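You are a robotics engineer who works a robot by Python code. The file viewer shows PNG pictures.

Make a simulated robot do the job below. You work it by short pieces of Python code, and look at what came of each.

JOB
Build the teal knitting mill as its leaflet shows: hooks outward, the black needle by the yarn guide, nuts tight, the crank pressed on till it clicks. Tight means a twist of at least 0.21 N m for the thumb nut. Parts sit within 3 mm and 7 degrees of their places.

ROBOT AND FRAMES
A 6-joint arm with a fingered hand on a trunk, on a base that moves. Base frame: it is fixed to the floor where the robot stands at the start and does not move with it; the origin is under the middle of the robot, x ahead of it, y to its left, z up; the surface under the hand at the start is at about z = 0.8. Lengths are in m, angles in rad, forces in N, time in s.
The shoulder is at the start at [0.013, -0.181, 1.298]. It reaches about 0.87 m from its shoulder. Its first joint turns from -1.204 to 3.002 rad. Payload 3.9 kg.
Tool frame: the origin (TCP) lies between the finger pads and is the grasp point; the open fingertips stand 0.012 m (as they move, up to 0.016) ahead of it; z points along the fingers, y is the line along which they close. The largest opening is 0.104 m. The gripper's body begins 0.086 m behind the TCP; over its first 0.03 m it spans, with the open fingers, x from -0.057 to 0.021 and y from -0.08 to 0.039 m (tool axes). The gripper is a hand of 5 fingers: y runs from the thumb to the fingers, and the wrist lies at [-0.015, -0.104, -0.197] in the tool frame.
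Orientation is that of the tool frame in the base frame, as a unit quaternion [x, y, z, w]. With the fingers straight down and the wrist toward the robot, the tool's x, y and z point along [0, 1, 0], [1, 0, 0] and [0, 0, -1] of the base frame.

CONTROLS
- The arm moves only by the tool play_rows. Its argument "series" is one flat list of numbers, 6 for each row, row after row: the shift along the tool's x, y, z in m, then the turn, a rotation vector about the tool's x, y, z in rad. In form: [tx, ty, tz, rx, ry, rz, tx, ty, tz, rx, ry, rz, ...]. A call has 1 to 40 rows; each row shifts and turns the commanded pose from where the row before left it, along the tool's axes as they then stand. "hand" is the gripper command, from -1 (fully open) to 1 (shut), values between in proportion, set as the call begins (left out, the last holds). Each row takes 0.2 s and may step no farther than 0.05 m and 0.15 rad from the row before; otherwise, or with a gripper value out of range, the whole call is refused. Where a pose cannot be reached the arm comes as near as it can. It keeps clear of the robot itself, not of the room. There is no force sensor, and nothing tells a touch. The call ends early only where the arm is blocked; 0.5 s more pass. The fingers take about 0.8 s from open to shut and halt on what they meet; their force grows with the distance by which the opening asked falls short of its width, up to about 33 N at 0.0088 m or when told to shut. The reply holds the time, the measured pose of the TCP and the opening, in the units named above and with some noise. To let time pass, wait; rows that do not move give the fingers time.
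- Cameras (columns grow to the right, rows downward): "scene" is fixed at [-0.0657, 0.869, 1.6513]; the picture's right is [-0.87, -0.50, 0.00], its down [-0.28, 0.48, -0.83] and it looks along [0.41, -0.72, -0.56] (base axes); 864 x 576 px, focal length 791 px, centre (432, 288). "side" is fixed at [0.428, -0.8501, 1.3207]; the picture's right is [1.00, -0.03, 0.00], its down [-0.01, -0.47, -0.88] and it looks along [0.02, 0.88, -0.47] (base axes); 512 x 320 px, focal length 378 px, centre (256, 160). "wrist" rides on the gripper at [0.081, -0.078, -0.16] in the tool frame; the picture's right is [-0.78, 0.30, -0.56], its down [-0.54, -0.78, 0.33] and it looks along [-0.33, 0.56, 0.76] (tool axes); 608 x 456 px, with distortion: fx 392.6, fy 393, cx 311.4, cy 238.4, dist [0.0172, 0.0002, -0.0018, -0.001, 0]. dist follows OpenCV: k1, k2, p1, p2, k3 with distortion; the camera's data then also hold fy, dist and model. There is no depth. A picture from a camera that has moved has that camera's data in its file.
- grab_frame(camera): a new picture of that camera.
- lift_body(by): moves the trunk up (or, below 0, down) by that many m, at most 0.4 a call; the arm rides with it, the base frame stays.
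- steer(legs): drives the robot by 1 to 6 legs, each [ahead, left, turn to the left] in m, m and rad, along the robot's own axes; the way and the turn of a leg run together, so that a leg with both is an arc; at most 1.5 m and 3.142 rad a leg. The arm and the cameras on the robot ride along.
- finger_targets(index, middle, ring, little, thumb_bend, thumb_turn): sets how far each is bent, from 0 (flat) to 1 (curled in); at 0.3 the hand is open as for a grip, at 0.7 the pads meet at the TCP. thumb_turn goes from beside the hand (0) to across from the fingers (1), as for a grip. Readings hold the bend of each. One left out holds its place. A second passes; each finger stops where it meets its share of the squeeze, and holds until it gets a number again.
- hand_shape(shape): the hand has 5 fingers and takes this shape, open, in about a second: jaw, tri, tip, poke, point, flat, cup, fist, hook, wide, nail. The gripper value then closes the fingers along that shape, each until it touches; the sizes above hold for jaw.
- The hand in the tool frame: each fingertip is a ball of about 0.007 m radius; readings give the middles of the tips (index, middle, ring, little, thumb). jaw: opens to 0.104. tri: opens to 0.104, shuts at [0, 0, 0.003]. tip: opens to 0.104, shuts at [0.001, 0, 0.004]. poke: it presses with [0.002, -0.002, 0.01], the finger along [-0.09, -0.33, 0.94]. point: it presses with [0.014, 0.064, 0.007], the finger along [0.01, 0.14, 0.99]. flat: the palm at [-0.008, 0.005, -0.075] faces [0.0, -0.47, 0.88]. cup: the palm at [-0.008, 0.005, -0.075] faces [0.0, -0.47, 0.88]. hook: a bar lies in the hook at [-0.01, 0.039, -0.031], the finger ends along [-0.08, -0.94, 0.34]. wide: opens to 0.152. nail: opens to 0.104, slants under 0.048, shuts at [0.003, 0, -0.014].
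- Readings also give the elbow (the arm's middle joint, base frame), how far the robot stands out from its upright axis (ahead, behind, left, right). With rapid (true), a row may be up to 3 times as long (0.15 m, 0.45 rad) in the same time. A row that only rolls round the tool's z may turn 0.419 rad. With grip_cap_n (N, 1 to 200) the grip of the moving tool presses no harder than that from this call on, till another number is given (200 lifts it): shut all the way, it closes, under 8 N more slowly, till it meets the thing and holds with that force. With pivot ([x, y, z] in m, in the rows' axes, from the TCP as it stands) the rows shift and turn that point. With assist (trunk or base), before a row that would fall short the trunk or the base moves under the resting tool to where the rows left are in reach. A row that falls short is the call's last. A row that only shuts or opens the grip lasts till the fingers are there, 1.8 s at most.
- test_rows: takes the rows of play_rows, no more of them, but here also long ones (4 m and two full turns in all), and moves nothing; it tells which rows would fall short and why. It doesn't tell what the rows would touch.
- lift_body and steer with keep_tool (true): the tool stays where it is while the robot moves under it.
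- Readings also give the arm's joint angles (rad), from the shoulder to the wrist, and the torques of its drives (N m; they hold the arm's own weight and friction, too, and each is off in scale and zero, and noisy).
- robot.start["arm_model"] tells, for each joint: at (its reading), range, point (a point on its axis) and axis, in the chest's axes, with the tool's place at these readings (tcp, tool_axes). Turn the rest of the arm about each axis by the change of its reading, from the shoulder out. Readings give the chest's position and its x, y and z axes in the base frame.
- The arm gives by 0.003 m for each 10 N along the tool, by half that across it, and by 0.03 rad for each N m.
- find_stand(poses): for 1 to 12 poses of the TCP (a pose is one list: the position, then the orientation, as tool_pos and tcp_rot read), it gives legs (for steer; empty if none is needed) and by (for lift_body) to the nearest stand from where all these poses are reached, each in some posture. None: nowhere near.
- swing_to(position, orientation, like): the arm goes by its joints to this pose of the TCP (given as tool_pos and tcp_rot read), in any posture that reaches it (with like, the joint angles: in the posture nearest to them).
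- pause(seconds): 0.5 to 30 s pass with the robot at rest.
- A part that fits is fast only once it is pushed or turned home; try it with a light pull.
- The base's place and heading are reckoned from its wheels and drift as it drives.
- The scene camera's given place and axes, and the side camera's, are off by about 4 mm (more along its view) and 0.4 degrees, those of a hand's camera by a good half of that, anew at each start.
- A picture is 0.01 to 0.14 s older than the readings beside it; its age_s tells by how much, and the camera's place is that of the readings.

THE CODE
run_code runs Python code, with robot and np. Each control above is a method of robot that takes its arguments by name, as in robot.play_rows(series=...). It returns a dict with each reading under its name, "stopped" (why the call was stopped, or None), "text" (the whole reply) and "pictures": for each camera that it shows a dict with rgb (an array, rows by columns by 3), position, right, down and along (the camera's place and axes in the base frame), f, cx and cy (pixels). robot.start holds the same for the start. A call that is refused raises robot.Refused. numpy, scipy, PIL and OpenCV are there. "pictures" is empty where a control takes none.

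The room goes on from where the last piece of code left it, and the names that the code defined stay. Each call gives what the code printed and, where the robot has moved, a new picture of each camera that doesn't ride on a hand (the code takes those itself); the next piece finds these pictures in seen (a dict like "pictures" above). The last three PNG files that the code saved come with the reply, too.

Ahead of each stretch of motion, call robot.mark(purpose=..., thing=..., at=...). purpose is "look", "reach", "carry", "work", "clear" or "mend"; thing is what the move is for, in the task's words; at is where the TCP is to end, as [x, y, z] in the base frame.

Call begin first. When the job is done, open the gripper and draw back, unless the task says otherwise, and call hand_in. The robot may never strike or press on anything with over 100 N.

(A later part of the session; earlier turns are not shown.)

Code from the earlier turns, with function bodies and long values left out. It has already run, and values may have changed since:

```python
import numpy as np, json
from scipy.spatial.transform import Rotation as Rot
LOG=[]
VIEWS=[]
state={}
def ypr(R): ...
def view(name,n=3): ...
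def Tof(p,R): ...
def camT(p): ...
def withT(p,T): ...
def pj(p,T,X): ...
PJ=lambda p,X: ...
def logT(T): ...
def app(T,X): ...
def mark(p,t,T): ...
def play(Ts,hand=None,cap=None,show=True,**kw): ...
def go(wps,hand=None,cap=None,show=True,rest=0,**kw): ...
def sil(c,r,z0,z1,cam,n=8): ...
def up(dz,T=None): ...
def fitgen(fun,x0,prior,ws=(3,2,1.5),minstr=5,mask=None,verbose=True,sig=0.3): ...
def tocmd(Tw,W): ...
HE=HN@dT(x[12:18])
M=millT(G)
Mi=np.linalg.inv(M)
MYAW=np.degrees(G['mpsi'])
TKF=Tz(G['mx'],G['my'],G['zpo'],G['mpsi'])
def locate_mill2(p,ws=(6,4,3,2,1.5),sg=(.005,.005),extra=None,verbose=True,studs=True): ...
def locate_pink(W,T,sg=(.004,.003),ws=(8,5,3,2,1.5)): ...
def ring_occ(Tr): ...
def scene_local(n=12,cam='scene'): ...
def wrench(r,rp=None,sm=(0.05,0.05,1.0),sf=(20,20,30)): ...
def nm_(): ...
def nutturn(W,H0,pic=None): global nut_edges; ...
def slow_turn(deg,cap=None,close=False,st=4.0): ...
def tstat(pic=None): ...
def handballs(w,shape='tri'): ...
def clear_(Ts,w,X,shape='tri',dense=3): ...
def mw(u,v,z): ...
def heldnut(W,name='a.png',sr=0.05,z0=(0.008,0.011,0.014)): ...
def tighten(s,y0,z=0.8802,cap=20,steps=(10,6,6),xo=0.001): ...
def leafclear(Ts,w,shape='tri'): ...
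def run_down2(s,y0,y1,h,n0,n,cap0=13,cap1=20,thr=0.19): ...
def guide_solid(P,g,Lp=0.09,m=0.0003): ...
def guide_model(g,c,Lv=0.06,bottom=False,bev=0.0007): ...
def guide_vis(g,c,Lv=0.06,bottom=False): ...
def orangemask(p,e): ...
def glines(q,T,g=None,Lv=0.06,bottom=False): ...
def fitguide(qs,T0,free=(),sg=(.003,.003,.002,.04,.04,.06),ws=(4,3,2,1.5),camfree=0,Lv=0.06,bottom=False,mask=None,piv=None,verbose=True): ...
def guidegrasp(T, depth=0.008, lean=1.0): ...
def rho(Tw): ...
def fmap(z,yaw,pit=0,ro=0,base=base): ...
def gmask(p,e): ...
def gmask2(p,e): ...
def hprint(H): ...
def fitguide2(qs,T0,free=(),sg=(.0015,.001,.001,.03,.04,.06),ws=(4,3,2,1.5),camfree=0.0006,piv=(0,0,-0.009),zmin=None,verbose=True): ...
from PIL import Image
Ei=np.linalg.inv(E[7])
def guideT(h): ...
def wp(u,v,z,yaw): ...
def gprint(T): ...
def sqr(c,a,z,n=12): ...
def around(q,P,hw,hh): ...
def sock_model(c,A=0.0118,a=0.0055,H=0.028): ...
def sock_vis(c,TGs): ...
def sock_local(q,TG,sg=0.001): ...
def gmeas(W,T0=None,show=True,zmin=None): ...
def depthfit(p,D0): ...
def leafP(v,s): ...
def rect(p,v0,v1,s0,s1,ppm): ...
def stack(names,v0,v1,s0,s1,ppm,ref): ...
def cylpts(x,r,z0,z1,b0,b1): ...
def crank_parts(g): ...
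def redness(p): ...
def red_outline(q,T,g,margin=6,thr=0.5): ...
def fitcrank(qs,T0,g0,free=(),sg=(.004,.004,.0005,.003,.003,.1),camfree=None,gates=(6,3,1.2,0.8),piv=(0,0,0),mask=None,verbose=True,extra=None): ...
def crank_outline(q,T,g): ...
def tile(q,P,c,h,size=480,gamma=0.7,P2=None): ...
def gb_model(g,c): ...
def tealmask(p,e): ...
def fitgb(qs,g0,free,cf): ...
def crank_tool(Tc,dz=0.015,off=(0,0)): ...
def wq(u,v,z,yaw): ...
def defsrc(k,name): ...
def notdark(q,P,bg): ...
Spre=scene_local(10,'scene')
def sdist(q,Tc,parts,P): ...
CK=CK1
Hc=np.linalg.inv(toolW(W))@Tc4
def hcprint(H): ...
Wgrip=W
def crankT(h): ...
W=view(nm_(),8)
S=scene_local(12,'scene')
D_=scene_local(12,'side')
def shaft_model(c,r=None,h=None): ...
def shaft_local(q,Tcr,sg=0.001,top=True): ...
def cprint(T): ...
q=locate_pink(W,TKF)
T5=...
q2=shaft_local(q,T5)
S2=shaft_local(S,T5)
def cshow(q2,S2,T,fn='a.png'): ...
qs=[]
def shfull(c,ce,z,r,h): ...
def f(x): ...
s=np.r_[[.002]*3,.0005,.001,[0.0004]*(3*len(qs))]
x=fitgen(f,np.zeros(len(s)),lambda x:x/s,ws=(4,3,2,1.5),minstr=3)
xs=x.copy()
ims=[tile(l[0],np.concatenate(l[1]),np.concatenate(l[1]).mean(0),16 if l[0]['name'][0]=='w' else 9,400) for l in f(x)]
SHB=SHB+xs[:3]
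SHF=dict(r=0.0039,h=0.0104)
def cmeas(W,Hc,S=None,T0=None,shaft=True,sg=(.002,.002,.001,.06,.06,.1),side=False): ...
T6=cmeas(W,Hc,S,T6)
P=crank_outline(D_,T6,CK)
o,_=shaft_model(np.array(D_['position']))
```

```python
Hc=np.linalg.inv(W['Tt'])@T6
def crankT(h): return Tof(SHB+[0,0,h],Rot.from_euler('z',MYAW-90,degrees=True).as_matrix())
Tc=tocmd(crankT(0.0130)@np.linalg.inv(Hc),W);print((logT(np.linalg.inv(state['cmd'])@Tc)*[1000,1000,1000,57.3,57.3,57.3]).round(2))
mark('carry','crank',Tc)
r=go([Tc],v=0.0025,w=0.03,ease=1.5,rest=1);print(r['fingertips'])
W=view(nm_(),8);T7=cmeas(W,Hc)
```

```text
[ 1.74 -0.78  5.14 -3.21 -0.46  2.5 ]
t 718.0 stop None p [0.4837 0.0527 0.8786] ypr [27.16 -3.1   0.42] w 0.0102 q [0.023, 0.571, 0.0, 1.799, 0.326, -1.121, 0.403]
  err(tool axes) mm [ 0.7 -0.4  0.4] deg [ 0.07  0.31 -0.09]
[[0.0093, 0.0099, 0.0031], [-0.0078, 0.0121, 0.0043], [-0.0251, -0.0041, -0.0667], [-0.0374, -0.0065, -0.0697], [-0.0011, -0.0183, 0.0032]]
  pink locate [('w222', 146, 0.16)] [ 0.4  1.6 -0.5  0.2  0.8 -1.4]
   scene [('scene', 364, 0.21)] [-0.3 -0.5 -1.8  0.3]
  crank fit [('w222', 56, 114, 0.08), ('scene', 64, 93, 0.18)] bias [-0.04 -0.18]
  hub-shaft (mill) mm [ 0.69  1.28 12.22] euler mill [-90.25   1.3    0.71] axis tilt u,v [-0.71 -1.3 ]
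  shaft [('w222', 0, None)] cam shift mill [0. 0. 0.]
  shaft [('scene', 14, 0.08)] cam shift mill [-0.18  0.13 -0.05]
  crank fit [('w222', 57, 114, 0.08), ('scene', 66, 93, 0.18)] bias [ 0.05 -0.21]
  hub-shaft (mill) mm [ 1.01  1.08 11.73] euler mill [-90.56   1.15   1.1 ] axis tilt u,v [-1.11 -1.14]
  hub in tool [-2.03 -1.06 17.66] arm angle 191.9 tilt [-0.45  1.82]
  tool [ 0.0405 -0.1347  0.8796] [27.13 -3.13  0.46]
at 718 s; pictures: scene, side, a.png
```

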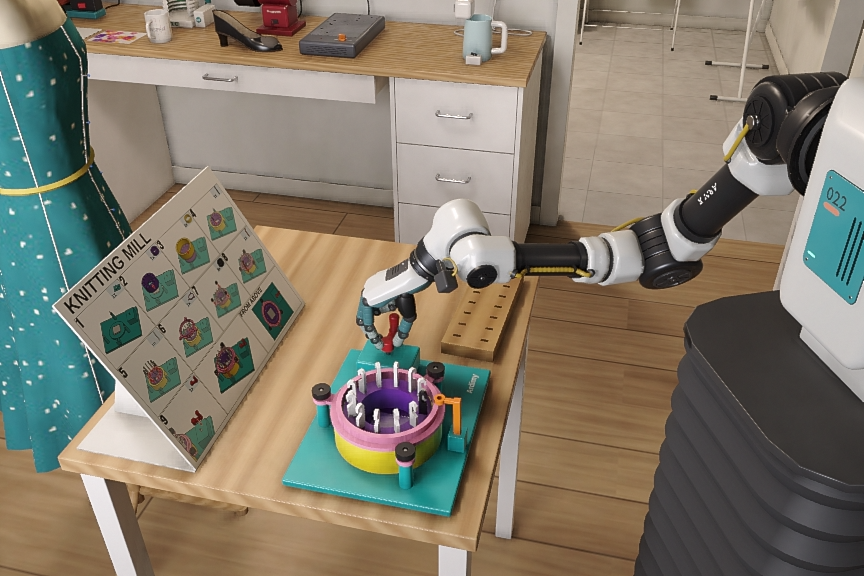

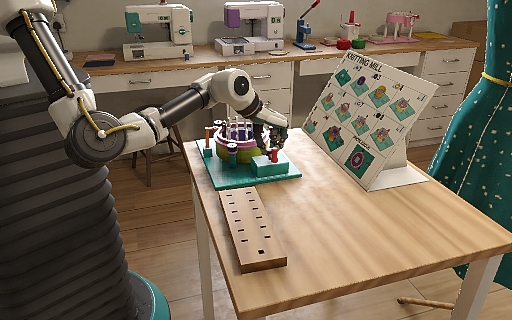

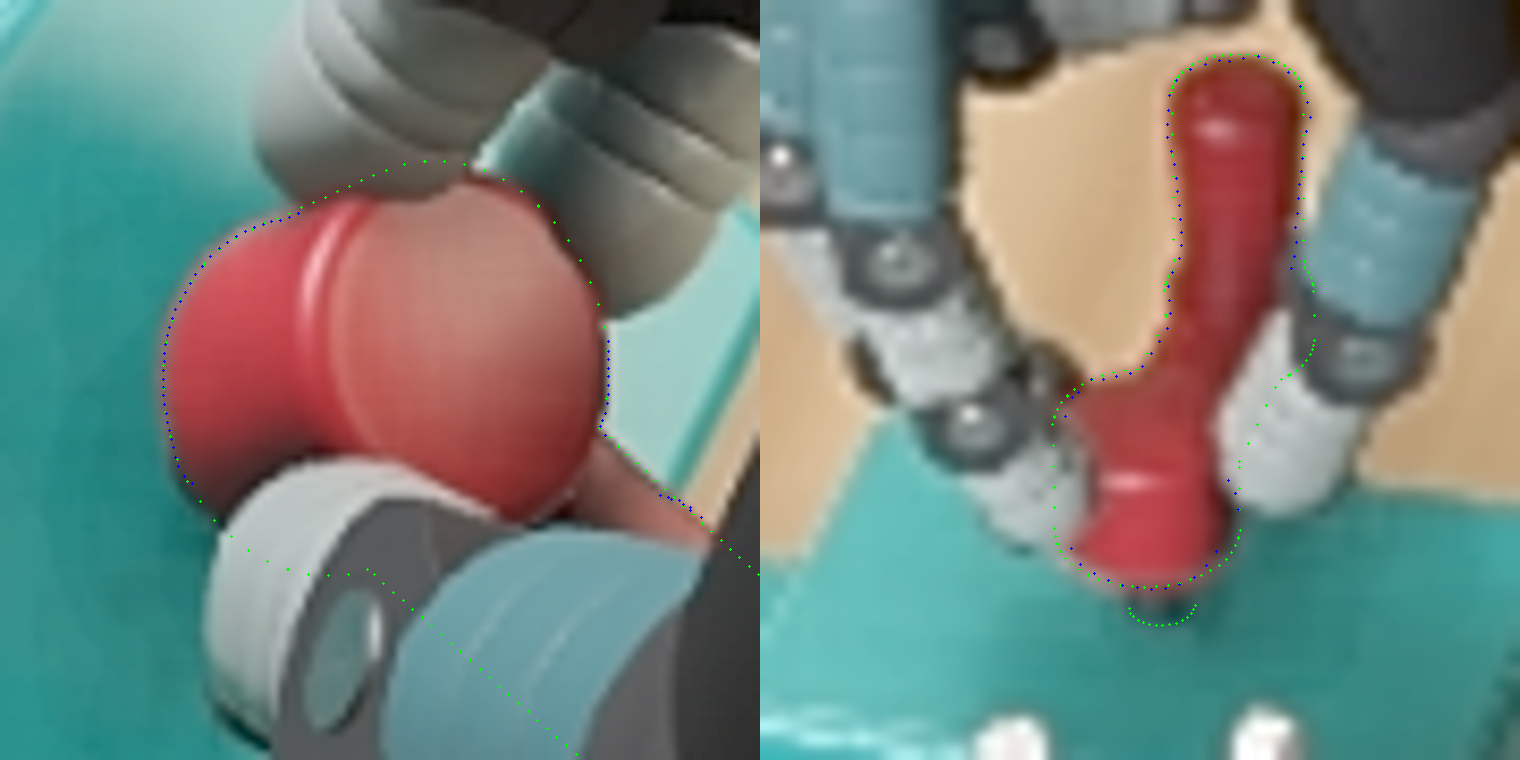

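```python
Wa=[v for v in VIEWS if v['name']=='w221'][-1]
qa=withT(Wa,HE);qa['name']='w221';qb=withT(W,HE);qb['name']='w222';qc=withT(Wgrip,HE);qc['name']='w220'
c=PJ(qa,Hc[None,:3,3])[0]+[5,0];P=crank_outline(qa,Hc,CK)
Image.fromarray(np.concatenate([tile(qc,P,c,45,500),tile(qa,P,c,45,500),tile(qb,P,c,45,500)],1)).save('a.png')
for qq in(qa,qb):
    for sz in(0.0002,0.002):
        H,_=fitcrank([qq],Hc,CK,sg=(.002,.002,sz,.03,.03,.03),piv=(0,0,0.012),mask=notdark,gates=(3,1.5,0.8),verbose=False);hcprint(H)
print([ (round(r['time'],1) if 'time' in r else None,r['bend'],r['opening'] if 'opening' in r else None) for r in LOG[-4:]])
```

```text
hub in tool [-2.01 -1.98 16.23] arm angle 191.2 tilt [0.32 3.79]
  hub in tool [-2.11 -1.89 16.45] arm angle 191.2 tilt [0.29 3.78]
  hub in tool [-1.33 -1.76 16.25] arm angle 191.6 tilt [-0.57  2.9 ]
  hub in tool [-1.55 -1.56 16.73] arm angle 191.6 tilt [-0.63  2.9 ]
[(711.7, [0.54, 0.54, 0.95, 0.96, 0.53, 1.0], None), (713.2, [0.66, 0.66, 0.96, 0.97, 0.62, 1.0], None), (716.9, [0.68, 0.66, 1.0, 1.0, 0.62, 1.0], None), (718.0, [0.68, 0.66, 1.0, 1.0, 0.63, 1.0], None)]
at 718 s; pictures: a.png
```

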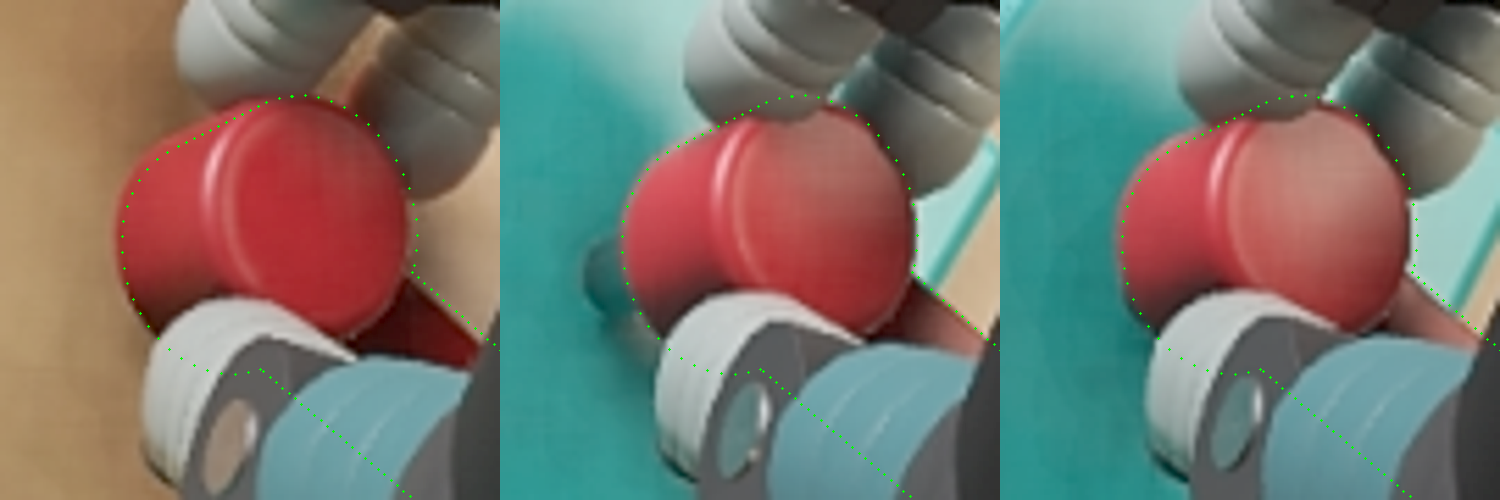

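```python
T7=cmeas(W,Hc,sg=(.002,.002,.0003,.03,.03,.05))
S=scene_local(16,'scene');T7b=cmeas(W,Hc,S,sg=(.002,.002,.0003,.03,.03,.05),shaft=False)
q=locate_mill2(dict(W),extra=ring_occ(TKF));print(app(Mi,(camT(q)@np.linalg.inv(HE))[:3,3]))
```

```text
pink locate [('w222', 146, 0.16)] [ 0.4  1.6 -0.5  0.2  0.8 -1.4]
   scene [('scene', 367, 0.21)] [-0.3 -0.5 -1.9  0.2]
  crank fit [('w222', 56, 114, 0.08), ('scene', 62, 93, 0.24)] bias [-0.14 -0.18]
  hub-shaft (mill) mm [ 0.24  1.56 12.91] euler mill [-90.07   1.38   0.23] axis tilt u,v [-0.23 -1.38]
  shaft [('w222', 0, None)] cam shift mill [0. 0. 0.]
  shaft [('scene', 15, 0.08)] cam shift mill [-0.15  0.13 -0.05]
  crank fit [('w222', 56, 114, 0.07), ('scene', 64, 93, 0.23)] bias [-0.13 -0.28]
  hub-shaft (mill) mm [ 0.36  1.53 12.73] euler mill [-89.77   1.9    0.75] axis tilt u,v [-0.75 -1.9 ]
  hub in tool [-1.45 -1.56 16.63] arm angle 191.2 tilt [-1.26  2.02]
  tool [ 0.0405 -0.1347  0.8796] [27.13 -3.13  0.46]
   scene [('scene', 361, 0.21)] [-0.3 -0.5 -1.9  0.2]
  pink locate [('w222', 146, 0.16)] [ 0.4  1.6 -0.5  0.2  0.8 -1.4]
  crank fit [('w222', 56, 114, 0.08), ('scene', 63, 93, 0.24)] bias [-0.14 -0.17]
  hub-shaft (mill) mm [ 0.21  1.57 12.93] euler mill [-90.1    1.3   -0.04] axis tilt u,v [ 0.04 -1.3 ]
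  hub in tool [-1.38 -1.68 16.43] arm angle 191.5 tilt [-0.83  2.91]
  tool [ 0.0405 -0.1347  0.8796] [27.13 -3.13  0.46]
  mill locate [('w222', 204, 0.4)] [-1.2 -0.2 -0.2 -0.4 -0.2 13.5]
[ 0.03908022 -0.13663884  0.87912365]
at 718 s; pictures: a.png
```

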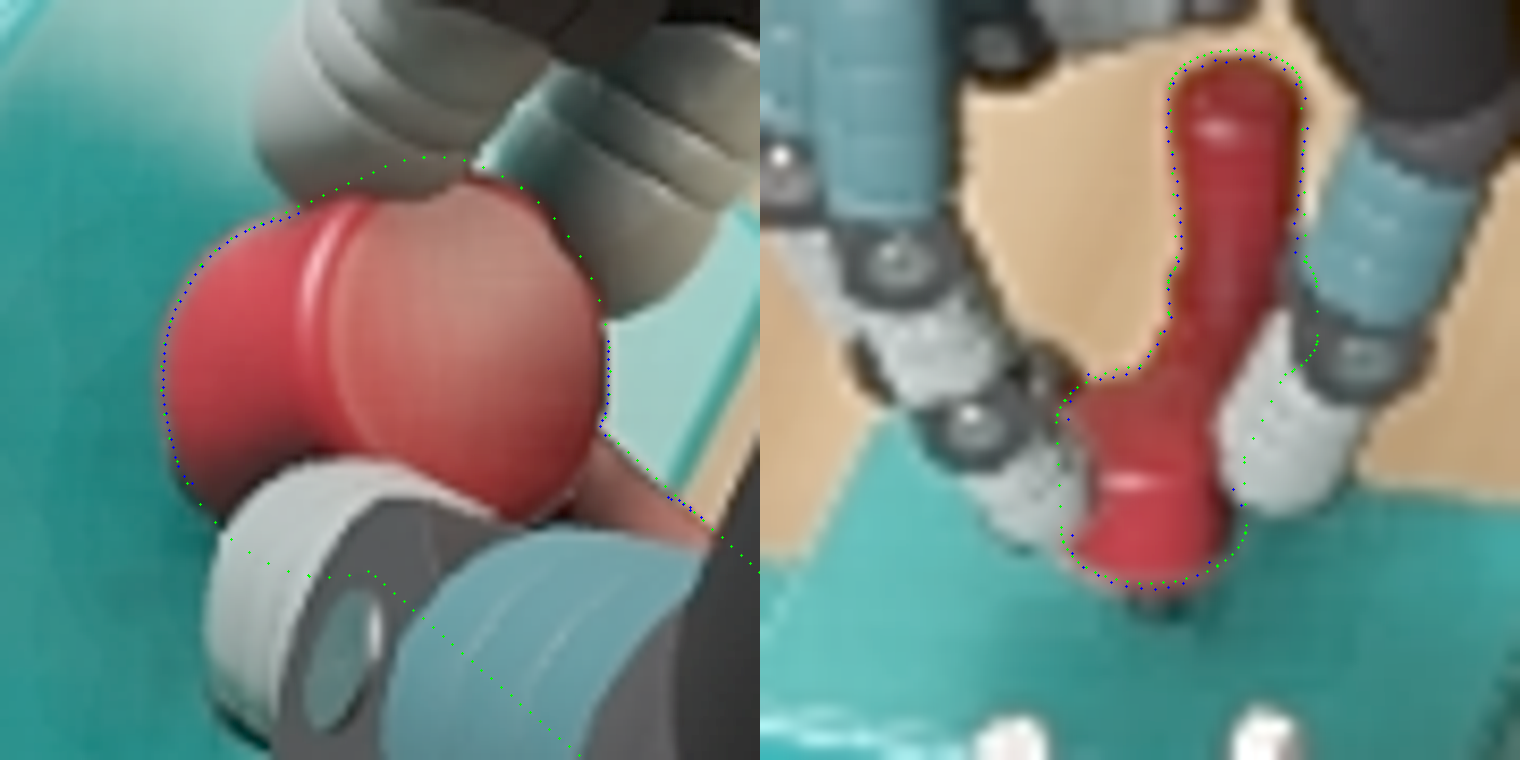

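```python
Hc=np.linalg.inv(W['Tt'])@T7b
def mshift(du,dv,dz,T=None):
    T=(state['cmd'] if T is None else T).copy();T[:3,3]+=Ei[:3,:3]@M[:3,:3]@np.array([du,dv,dz]);return T
Tc=mshift(-0.0004,-0.0013,-0.0010);mark('carry','crank',Tc)
r=go([Tc],v=0.001,ease=1.0);print(r['fingertips'],'wrench',wrench(LOG[-1])[0].round(2))
W=view(nm_(),8);T8=cmeas(W,Hc,sg=(.002,.002,.0004,.03,.03,.05),shaft=False)
```

```text
t 718.7 stop None p [0.4853 0.0505 0.8781] ypr [27.16 -3.1   0.42] w 0.0102 q [0.019, 0.574, 0.0, 1.799, 0.33, -1.117, 0.405]
  err(tool axes) mm [-0.8  0.7 -0. ] deg [ 0.07  0.31 -0.09]
[[0.0093, 0.0099, 0.0031], [-0.0078, 0.0121, 0.0043], [-0.0251, -0.0041, -0.0667], [-0.0374, -0.0065, -0.0697], [-0.0011, -0.0183, 0.0032]] wrench [-0.27  0.22 -0.06 -0.01 -0.    0.02]
  pink locate [('w223', 150, 0.14)] [ 1.3  1.1 -0.8 -0.1  0.5  0.2]
   scene [('scene', 367, 0.21)] [-0.3 -0.5 -1.9  0.3]
  crank fit [('w223', 57, 121, 0.09), ('scene', 66, 94, 0.17)] bias [-0.13 -0.13]
  hub-shaft (mill) mm [ 0.12  0.5  12.01] euler mill [-89.71   2.     0.97] axis tilt u,v [-0.96 -2.  ]
  hub in tool [-1.42 -1.59 16.55] arm angle 191.1 tilt [-1.32  1.8 ]
  tool [ 0.0403 -0.1358  0.8788] [27.13 -3.14  0.46]
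at 719 s; pictures: scene, side, a.png
```

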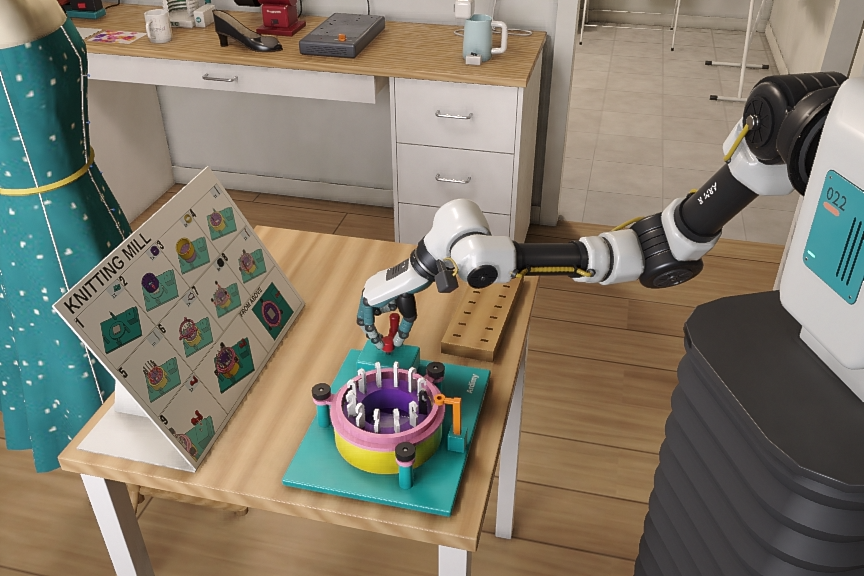

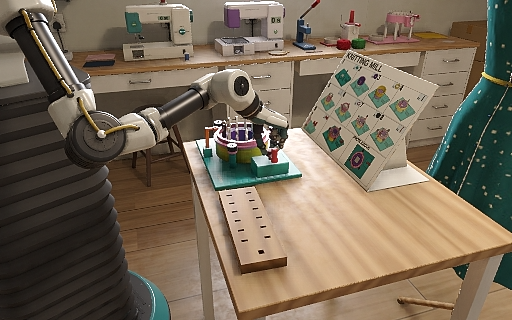

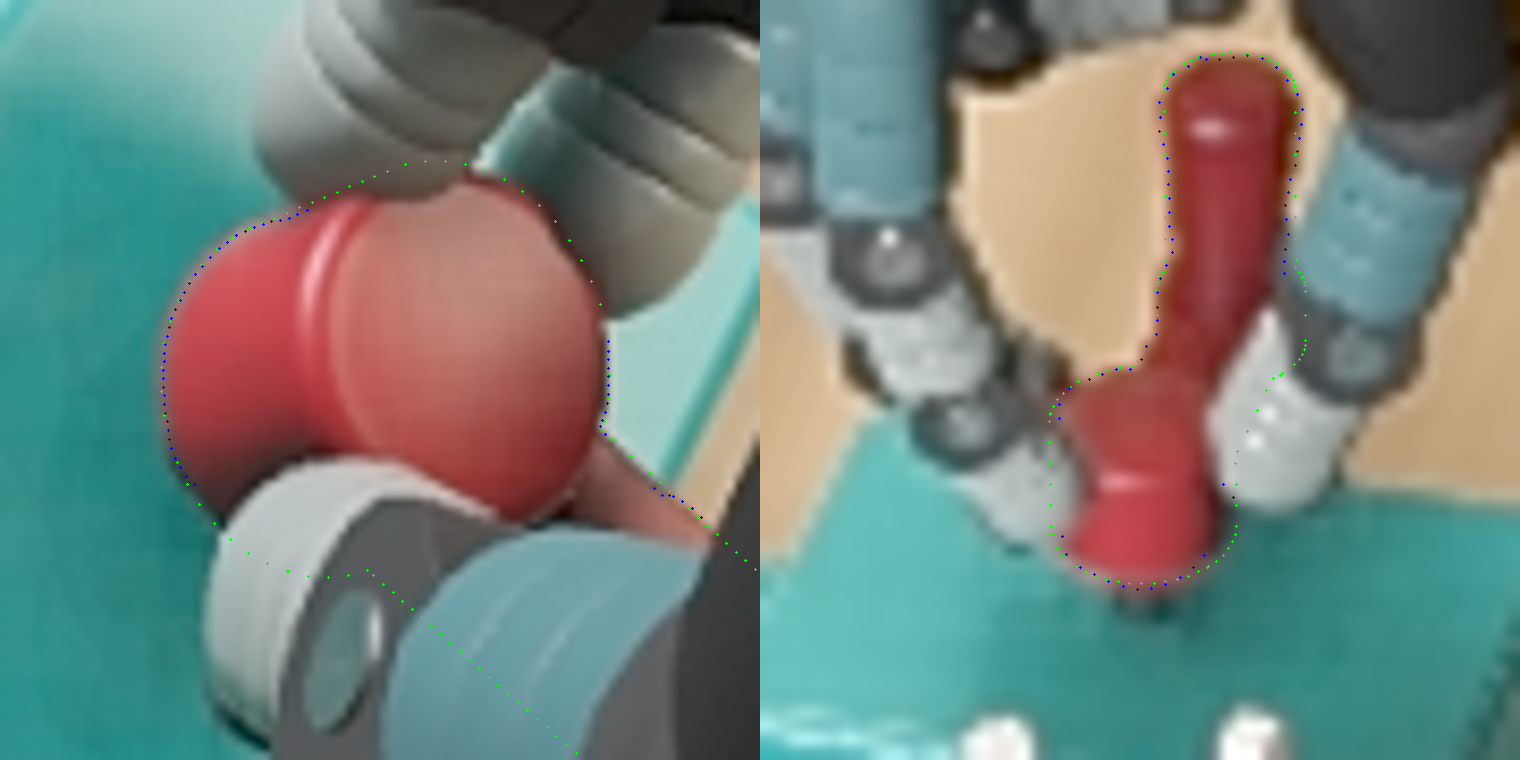

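```python
Hc=np.linalg.inv(W['Tt'])@T8
Tc=mshift(-0.0001,-0.0004,-0.005);mark('carry','crank',Tc)
r=go([mshift(-0.0001,-0.0004,-0.001),Tc],v=0.0013,ease=1.0);print(r['fingertips'],'wrench',wrench(LOG[-1])[0].round(2))
W=view(nm_(),8);T9=cmeas(W,Hc,sg=(.002,.002,.0008,.03,.03,.05),shaft=False)
```

```text
t 720.0 stop None p [0.4849 0.0513 0.8732] ypr [27.16 -3.1   0.42] w 0.0103 q [0.017, 0.567, 0.0, 1.784, 0.326, -1.101, 0.398]
  err(tool axes) mm [ 0.4  0.9 -0.1] deg [ 0.07  0.31 -0.09]
[[0.0093, 0.0099, 0.0031], [-0.0104, 0.0111, 0.0035], [-0.0251, -0.0041, -0.0667], [-0.0374, -0.0065, -0.0697], [0.0015, -0.0181, 0.0027]] wrench [-1.65  0.21  0.63  0.01  0.   -0.04]
  pink locate [('w224', 148, 0.12)] [ 0.3  1.5  0.1  0.   0.5 -0.6]
   scene [('scene', 354, 0.2)] [-0.2 -0.6 -2.   0.2]
  crank fit [('w224', 65, 98, 0.07), ('scene', 55, 94, 0.18)] bias [-0.24 -0.06]
  hub-shaft (mill) mm [0.13 0.28 6.6 ] euler mill [-95.56   3.33   0.38] axis tilt u,v [-0.7  -3.28]
  hub in tool [-0.79 -1.65 16.46] arm angle 197.0 tilt [-2.68  1.8 ]
  tool [ 0.0405 -0.1366  0.8733] [27.14 -3.13  0.4 ]
at 720 s; pictures: scene, side, a.png
```

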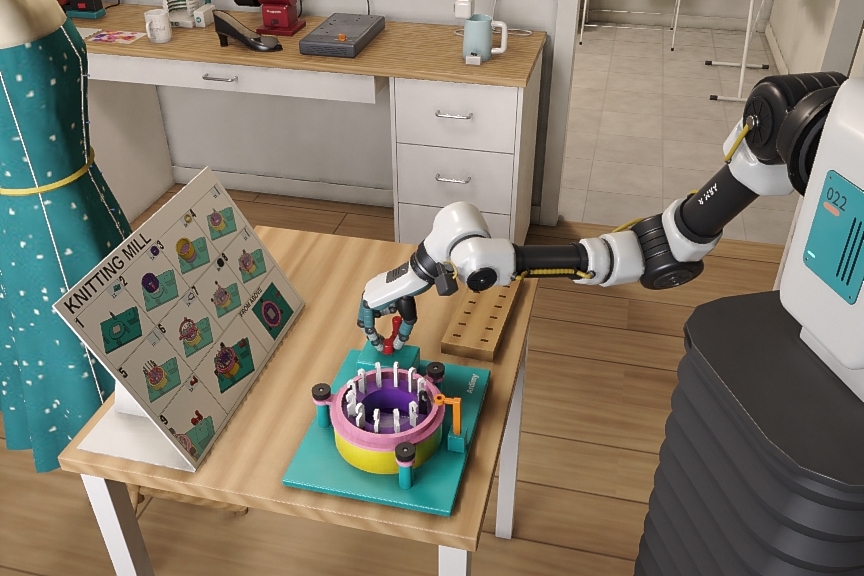

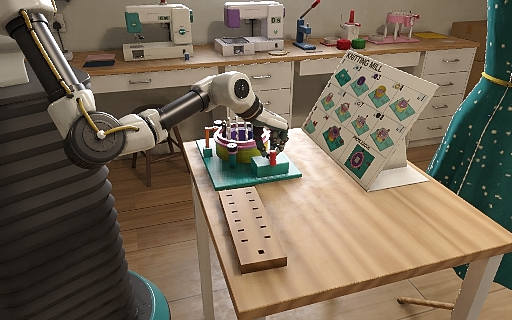

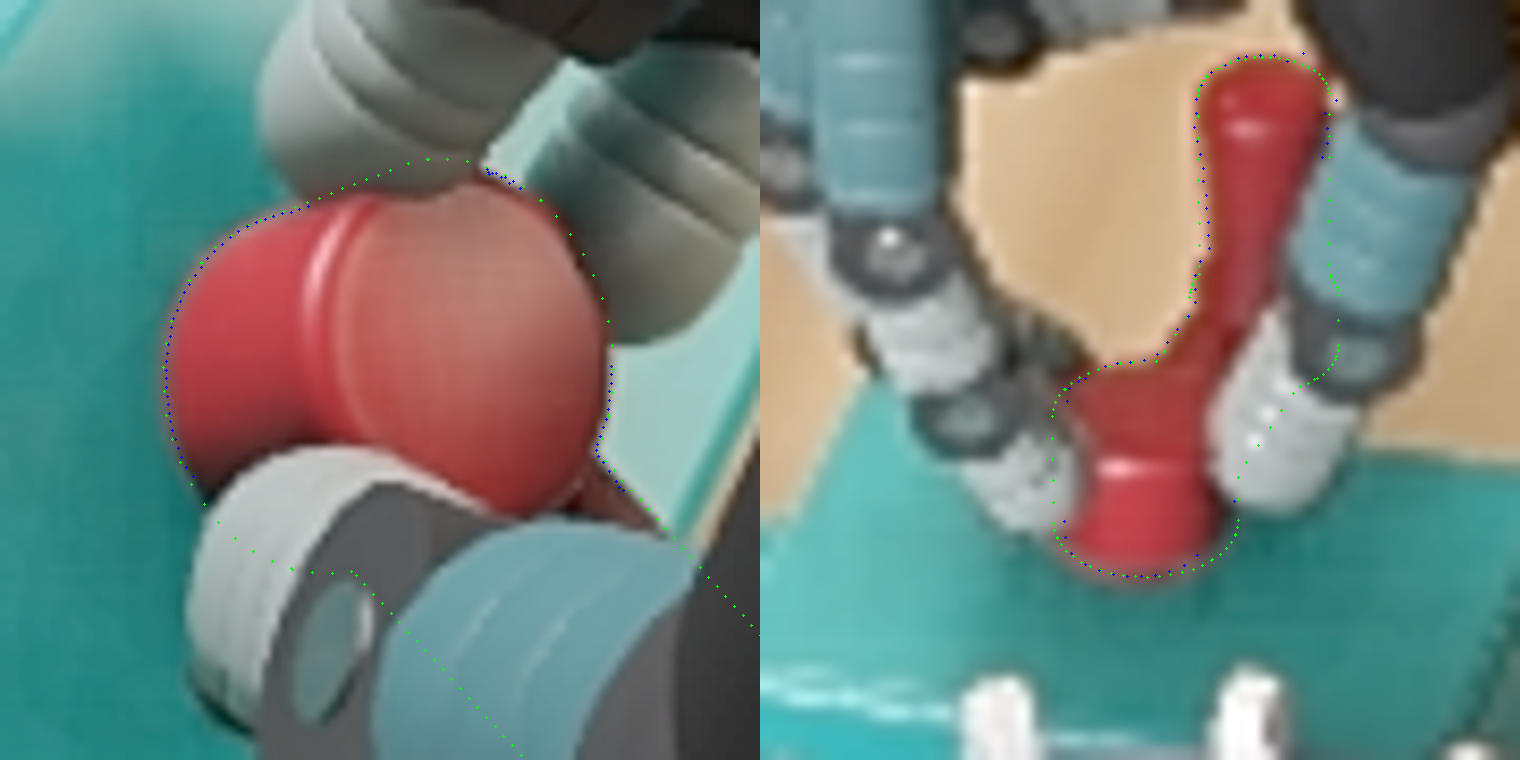

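```python
Hc=np.linalg.inv(W['Tt'])@T9
Ttg=Tof(SHB+[0,0,0.0036]+M[:3,:3]@np.array([0,0.0002,0]),Rot.from_euler('z',MYAW-90.5,degrees=True).as_matrix()@Rot.from_euler('y',0.7,degrees=True).as_matrix())
Tc=tocmd(Ttg@np.linalg.inv(Hc),W);print((logT(np.linalg.inv(state['cmd'])@Tc)*[1000,1000,1000,57.3,57.3,57.3]).round(2))
mark('work','crank',Tc)
r=go([Tc],v=0.0015,w=0.03,ease=1.0);print(r['fingertips'],'wrench',wrench(LOG[-1])[0].round(2))
W=view(nm_(),8);T10=cmeas(W,Hc,sg=(.002,.002,.0008,.03,.03,.06),shaft=False)
```

```text
[ 0.57 -0.04  3.    1.02 -2.18 -5.2 ]
t 721.4 stop None p [0.4834 0.0518 0.871 ] ypr [32.14 -2.14 -2.22] w 0.0102 q [0.031, 0.564, 0.0, 1.777, 0.353, -1.115, 0.283]
  err(tool axes) mm [ 1.  -0.2 -1. ] deg [-0.09  0.08  0.11]
[[0.0093, 0.0099, 0.0031], [-0.0096, 0.0128, 0.0045], [-0.0251, -0.0041, -0.0667], [-0.0374, -0.0065, -0.0697], [-0.0012, -0.0166, 0.0029]] wrench [-0.34  1.64 -0.25  0.01  0.01  0.02]
  pink locate [('w225', 142, 0.14)] [-0.   1.5 -0.1 -0.1  0.3 -0.4]
   scene [('scene', 355, 0.2)] [-0.2 -0.6 -2.   0.2]
  crank fit [('w225', 51, 75, 0.05), ('scene', 58, 92, 0.16)] bias [-0.11 -0.11]
  hub-shaft (mill) mm [ 0.16 -0.13  3.65] euler mill [-86.21   1.24  -0.5 ] axis tilt u,v [ 0.58 -1.21]
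  hub in tool [-1.39 -1.1  17.02] arm angle 192.6 tilt [-3.51  2.36]
  tool [ 0.0398 -0.1357  0.8708] [32.15 -2.14 -2.19]
at 721 s; pictures: scene, side, a.png
```

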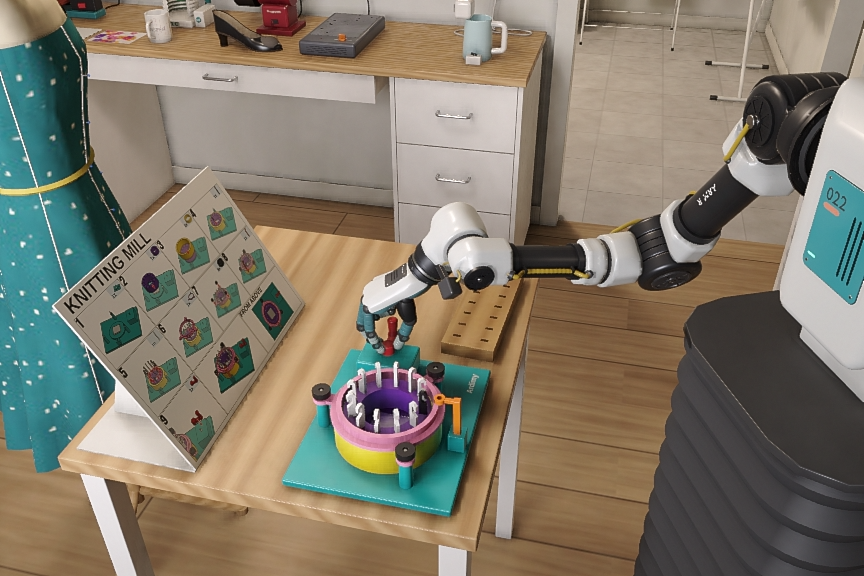

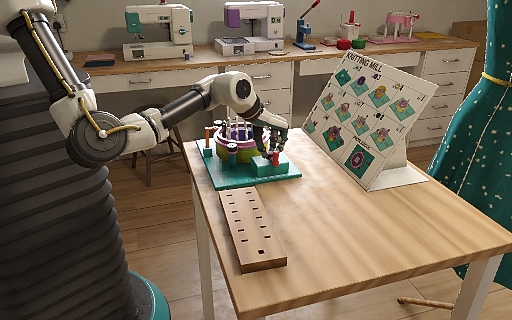

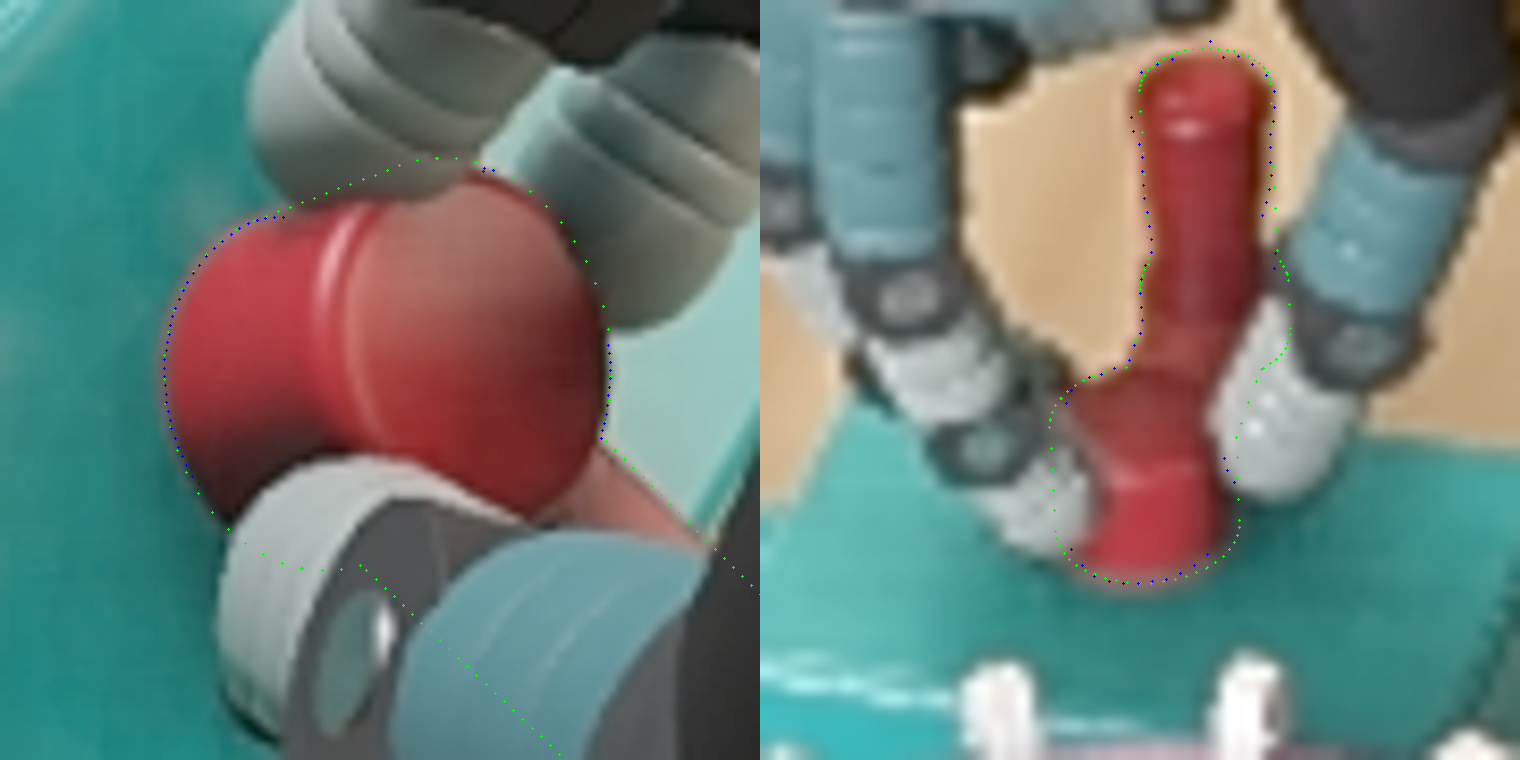

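```python
Hc=np.linalg.inv(W['Tt'])@T10
def rotabout(T,p,deg,axis=(0,0,1)):
    R=np.eye(4);R[:3,:3]=Rot.from_rotvec(np.radians(deg)*np.array(axis,float)).as_matrix();P=Tof(p,np.eye(3));return P@R@np.linalg.inv(P)@T
Ttg=up(-0.003,rotabout(W['Tt'],T10[:3,3],-2.9));Tc=tocmd(Ttg,W);print((logT(np.linalg.inv(state['cmd'])@Tc)*[1000,1000,1000,57.3,57.3,57.3]).round(2))
mark('work','crank',Tc)
r=go([Tc],v=0.0012,w=0.03,ease=1.0);print(r['fingertips'],'wrench',wrench(LOG[-1])[0].round(2))
W=view(nm_(),8);T11=cmeas(W,Hc,sg=(.002,.002,.0008,.03,.03,.06),shaft=False)
```

```text
[ 0.15 -0.06  3.    0.12 -0.1   2.9 ]
t 722.5 stop None p [0.4847 0.0509 0.8676] ypr [29.38 -2.02 -2.54] w 0.0105 q [0.038, 0.534, 0.0, 1.766, 0.295, -1.129, 0.323]
  err(tool axes) mm [-0.5  0.4 -0.5] deg [ 0.03 -0.24 -0.03]
[[0.0093, 0.0099, 0.0031], [-0.0096, 0.0128, 0.0045], [-0.0251, -0.0041, -0.0667], [-0.0374, -0.0065, -0.0697], [-0.0012, -0.0166, 0.0029]] wrench [-0.2   0.97  0.34  0.01 -0.01 -0.01]
  pink locate [('w226', 139, 0.13)] [ 1.8  1.1 -0.5  0.1  0.3 -1.4]
   scene [('scene', 356, 0.2)] [-0.2 -0.6 -2.1  0.3]
  crank fit [('w226', 51, 78, 0.07), ('scene', 61, 94, 0.21)] bias [-0.03 -0.15]
  hub-shaft (mill) mm [ 0.01 -0.4   0.76] euler mill [-89.38   0.95  -1.21] axis tilt u,v [ 1.22 -0.94]
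  hub in tool [-1.76 -1.04 17.37] arm angle 193.0 tilt [-3.7   2.96]
  tool [ 0.0396 -0.1355  0.8682] [29.38 -2.   -2.51]
at 722 s; pictures: scene, side, a.png
```

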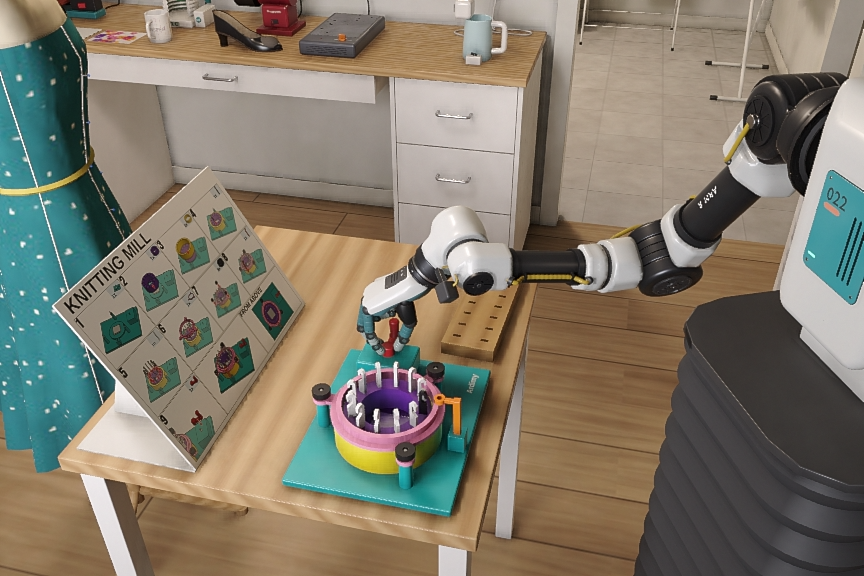

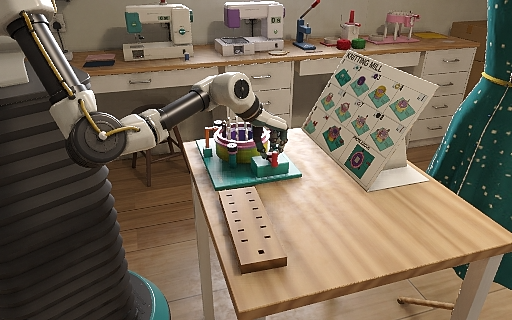

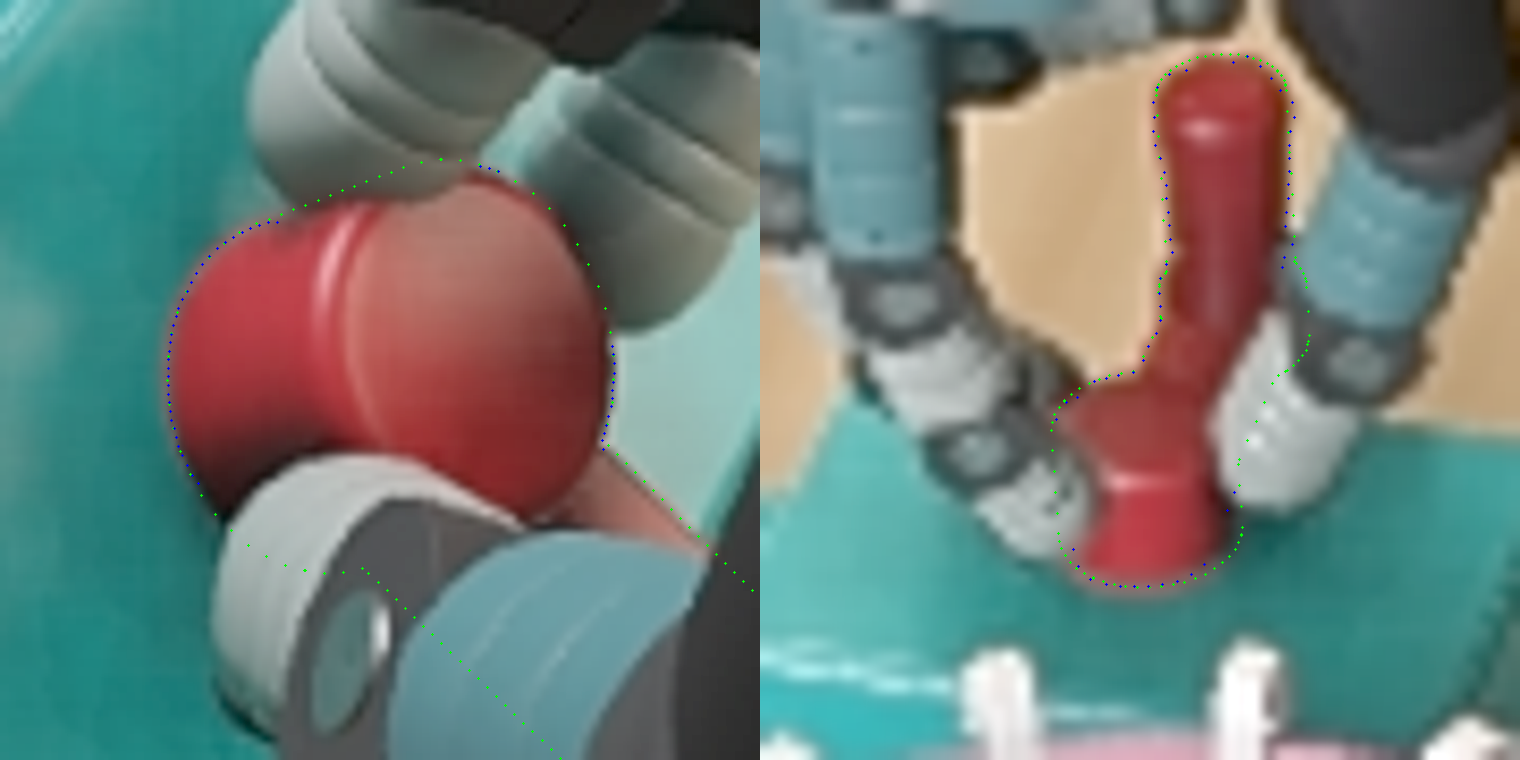

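```python
Hc=np.linalg.inv(W['Tt'])@T11;Tneutral=state['cmd'].copy();Wb=W
Tc=up(-0.008);mark('work','crank',Tc)
r=go([Tc],v=0.0016,ease=1.0,rest=1);print(r['fingertips'],'wrench',wrench(LOG[-1])[0].round(2));print(r['text'])
W=view(nm_(),8);T12=cmeas(W,Hc,T0=T11,sg=(.002,.002,.001,.03,.03,.06),shaft=False)
```

```text
t 723.9 stop None p [0.4837 0.0521 0.8647] ypr [29.48 -2.37 -2.47] w 0.0109 q [0.038, 0.527, 0.0, 1.754, 0.288, -1.112, 0.318]
  err(tool axes) mm [ 0.9  0.3 -5.7] deg [-0.32 -0.16 -0.12]
[[0.0093, 0.0099, 0.0031], [-0.0096, 0.0128, 0.0045], [-0.0251, -0.0041, -0.0667], [-0.0374, -0.0065, -0.0697], [-0.0012, -0.0166, 0.0029]] wrench [-2.22  0.83  8.26 -0.    0.   -0.03]
time: 723.9
tool_pos: [0.4837, 0.0521, 0.8647]
tcp_rot: [0.504, 0.863, 0.007, 0.029]
gripper_width: 0.0109
shape: tri
bend: [0.68, 0.67, 1.0, 1.0, 0.62, 1.0]
fingertips: [[0.0093, 0.0099, 0.0031], [-0.0096, 0.0128, 0.0045], [-0.0251, -0.0041, -0.0667], [-0.0374, -0.0065, -0.0697], [-0.0012, -0.0166, 0.0029]]
joint angles: [0.038, 0.527, 0.0, 1.754, 0.288, -1.112, 0.318]
joint torques: [6.55, 7.03, -0.34, 2.59, -0.8, -0.27, -0.04]
elbow: [0.1264, -0.1707, 1.0143]
joints allow a turn about the tool's z of: [2.967, -2.269]
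trunk travel left (down, up): [-0.4, 0.057]
robot x, y, heading: [-0.1416, 0.0553, 0.719]
stands out: [0.516, 0.29, 0.292, 0.475]
chest position: [-0.1594, 0.036, 1.299]
chest axes: [[0.7535, 0.6574, -0.0091], [-0.6574, 0.7536, 0.0023], [0.0083, 0.0043, 1.0]]
  pink locate [('w227', 140, 0.11)] [ 0.3  1.2  0.3  0.3 -0.1  0.3]
   scene [('scene', 358, 0.2)] [-0.2 -0.6 -2.1  0. ]
  crank fit [('w227', 47, 88, 0.05), ('scene', 59, 91, 0.21)] bias [-0.25 -0.12]
  hub-shaft (mill) mm [-0.28  0.59 -0.09] euler mill [-89.49   1.11  -1.33] axis tilt u,v [ 1.34 -1.1 ]
  hub in tool [-1.1  -1.65 14.22] arm angle 193.1 tilt [-3.84  3.44]
  tool [ 0.0401 -0.1352  0.8642] [29.36 -2.4  -2.47]
at 724 s; pictures: scene, side, a.png
```

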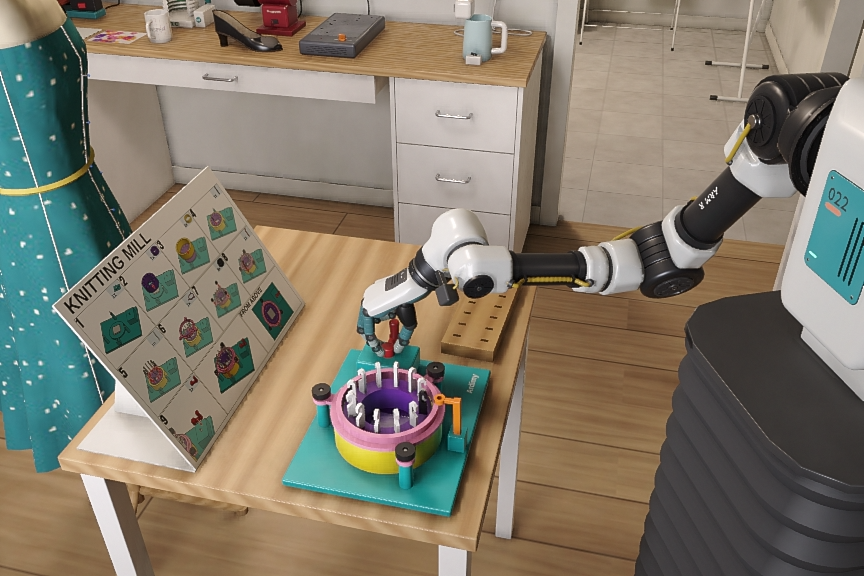

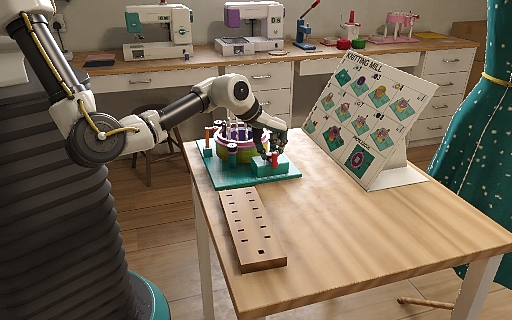

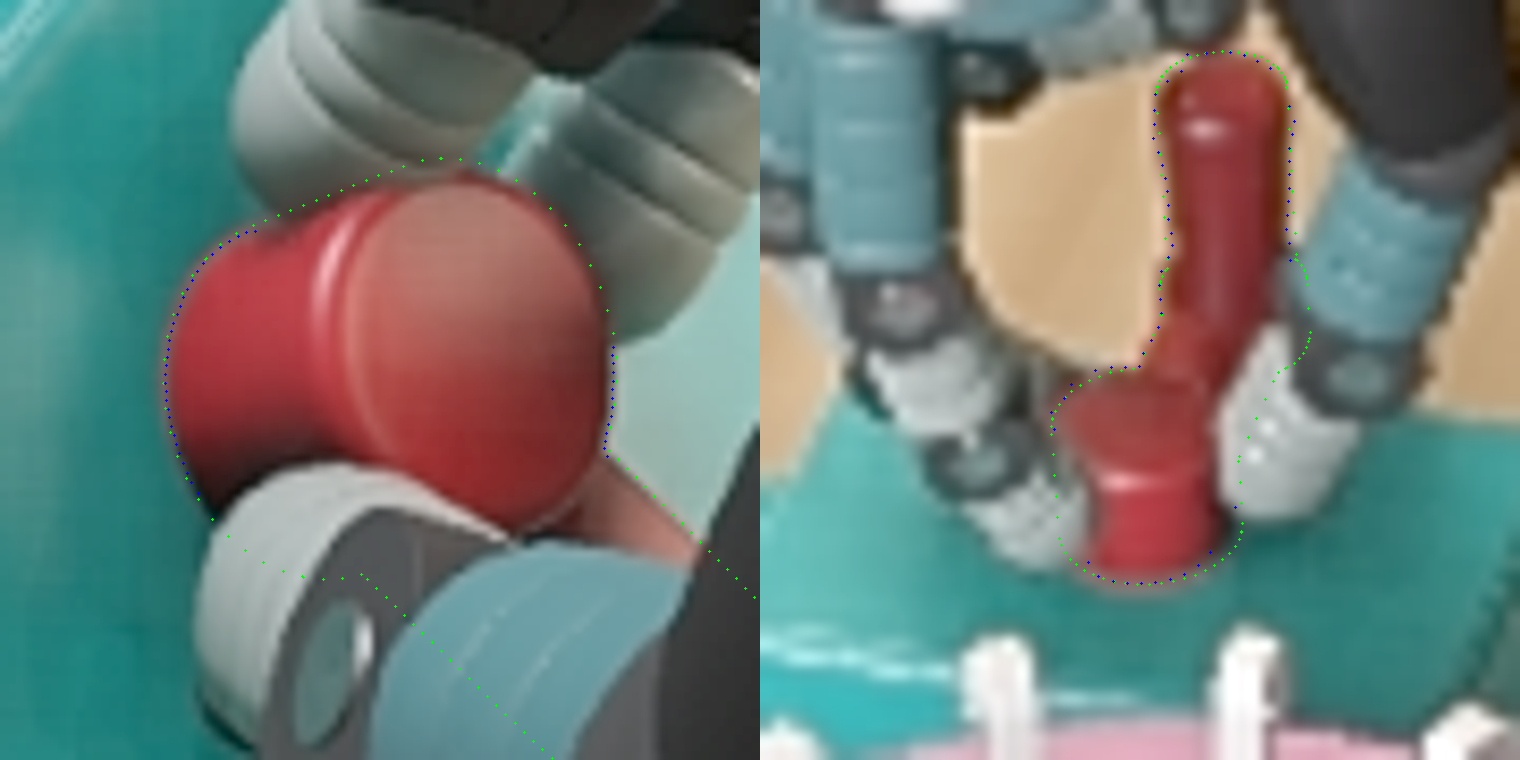

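```python
c0=state['cmd'].copy();Tc=up(-0.0045);mark('work','crank',Tc)
r=play([c0,c0,up(-0.0015),up(-0.003),Tc,Tc],hand=1,cap=28);print(r['fingertips'],r['bend'],'wrench',wrench(LOG[-1])[0].round(2),r['joint torques'])
Hc=np.linalg.inv(W['Tt'])@T12
W=view(nm_(),8);T13=cmeas(W,Hc,T0=T12,sg=(.002,.002,.001,.03,.03,.06),shaft=False)
```

```text
t 725.6 stop None p [0.4855 0.0503 0.8628] ypr [29.23 -2.55 -2.76] w 0.0084 q [0.038, 0.522, 0.0, 1.745, 0.279, -1.105, 0.318]
  err(tool axes) mm [-1.7  1.1 -8.2] deg [-0.49 -0.46  0.14]
[[0.0116, 0.0055, 0.0033], [-0.0052, 0.012, 0.0048], [-0.0251, -0.0041, -0.0667], [-0.0374, -0.0065, -0.0697], [0.0002, -0.0171, 0.003]] [0.7, 0.66, 1.0, 1.0, 0.62, 1.0] wrench [ 1.19 -1.57 11.16 -0.    0.01 -0.  ] [4.1, 4.28, -0.38, 2.33, 0.18, -0.6, 0.07]
  pink locate [('w228', 137, 0.16)] [ 1.7  0.7 -0.2  0.1  0.3 -0.6]
   scene [('scene', 361, 0.19)] [-0.2 -0.6 -2.4  0.1]
  crank fit [('w228', 55, 73, 0.1), ('scene', 54, 88, 0.2)] bias [-0.18 -0.12]
  hub-shaft (mill) mm [-0.1   0.31 -0.39] euler mill [-89.52   1.68  -1.3 ] axis tilt u,v [ 1.31 -1.67]
  hub in tool [ 0.06 -1.74 12.58] arm angle 193.0 tilt [-4.64  3.41]
  tool [ 0.0407 -0.1366  0.8624] [29.19 -2.52 -2.72]
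at 726 s; pictures: scene, side, a.png
```

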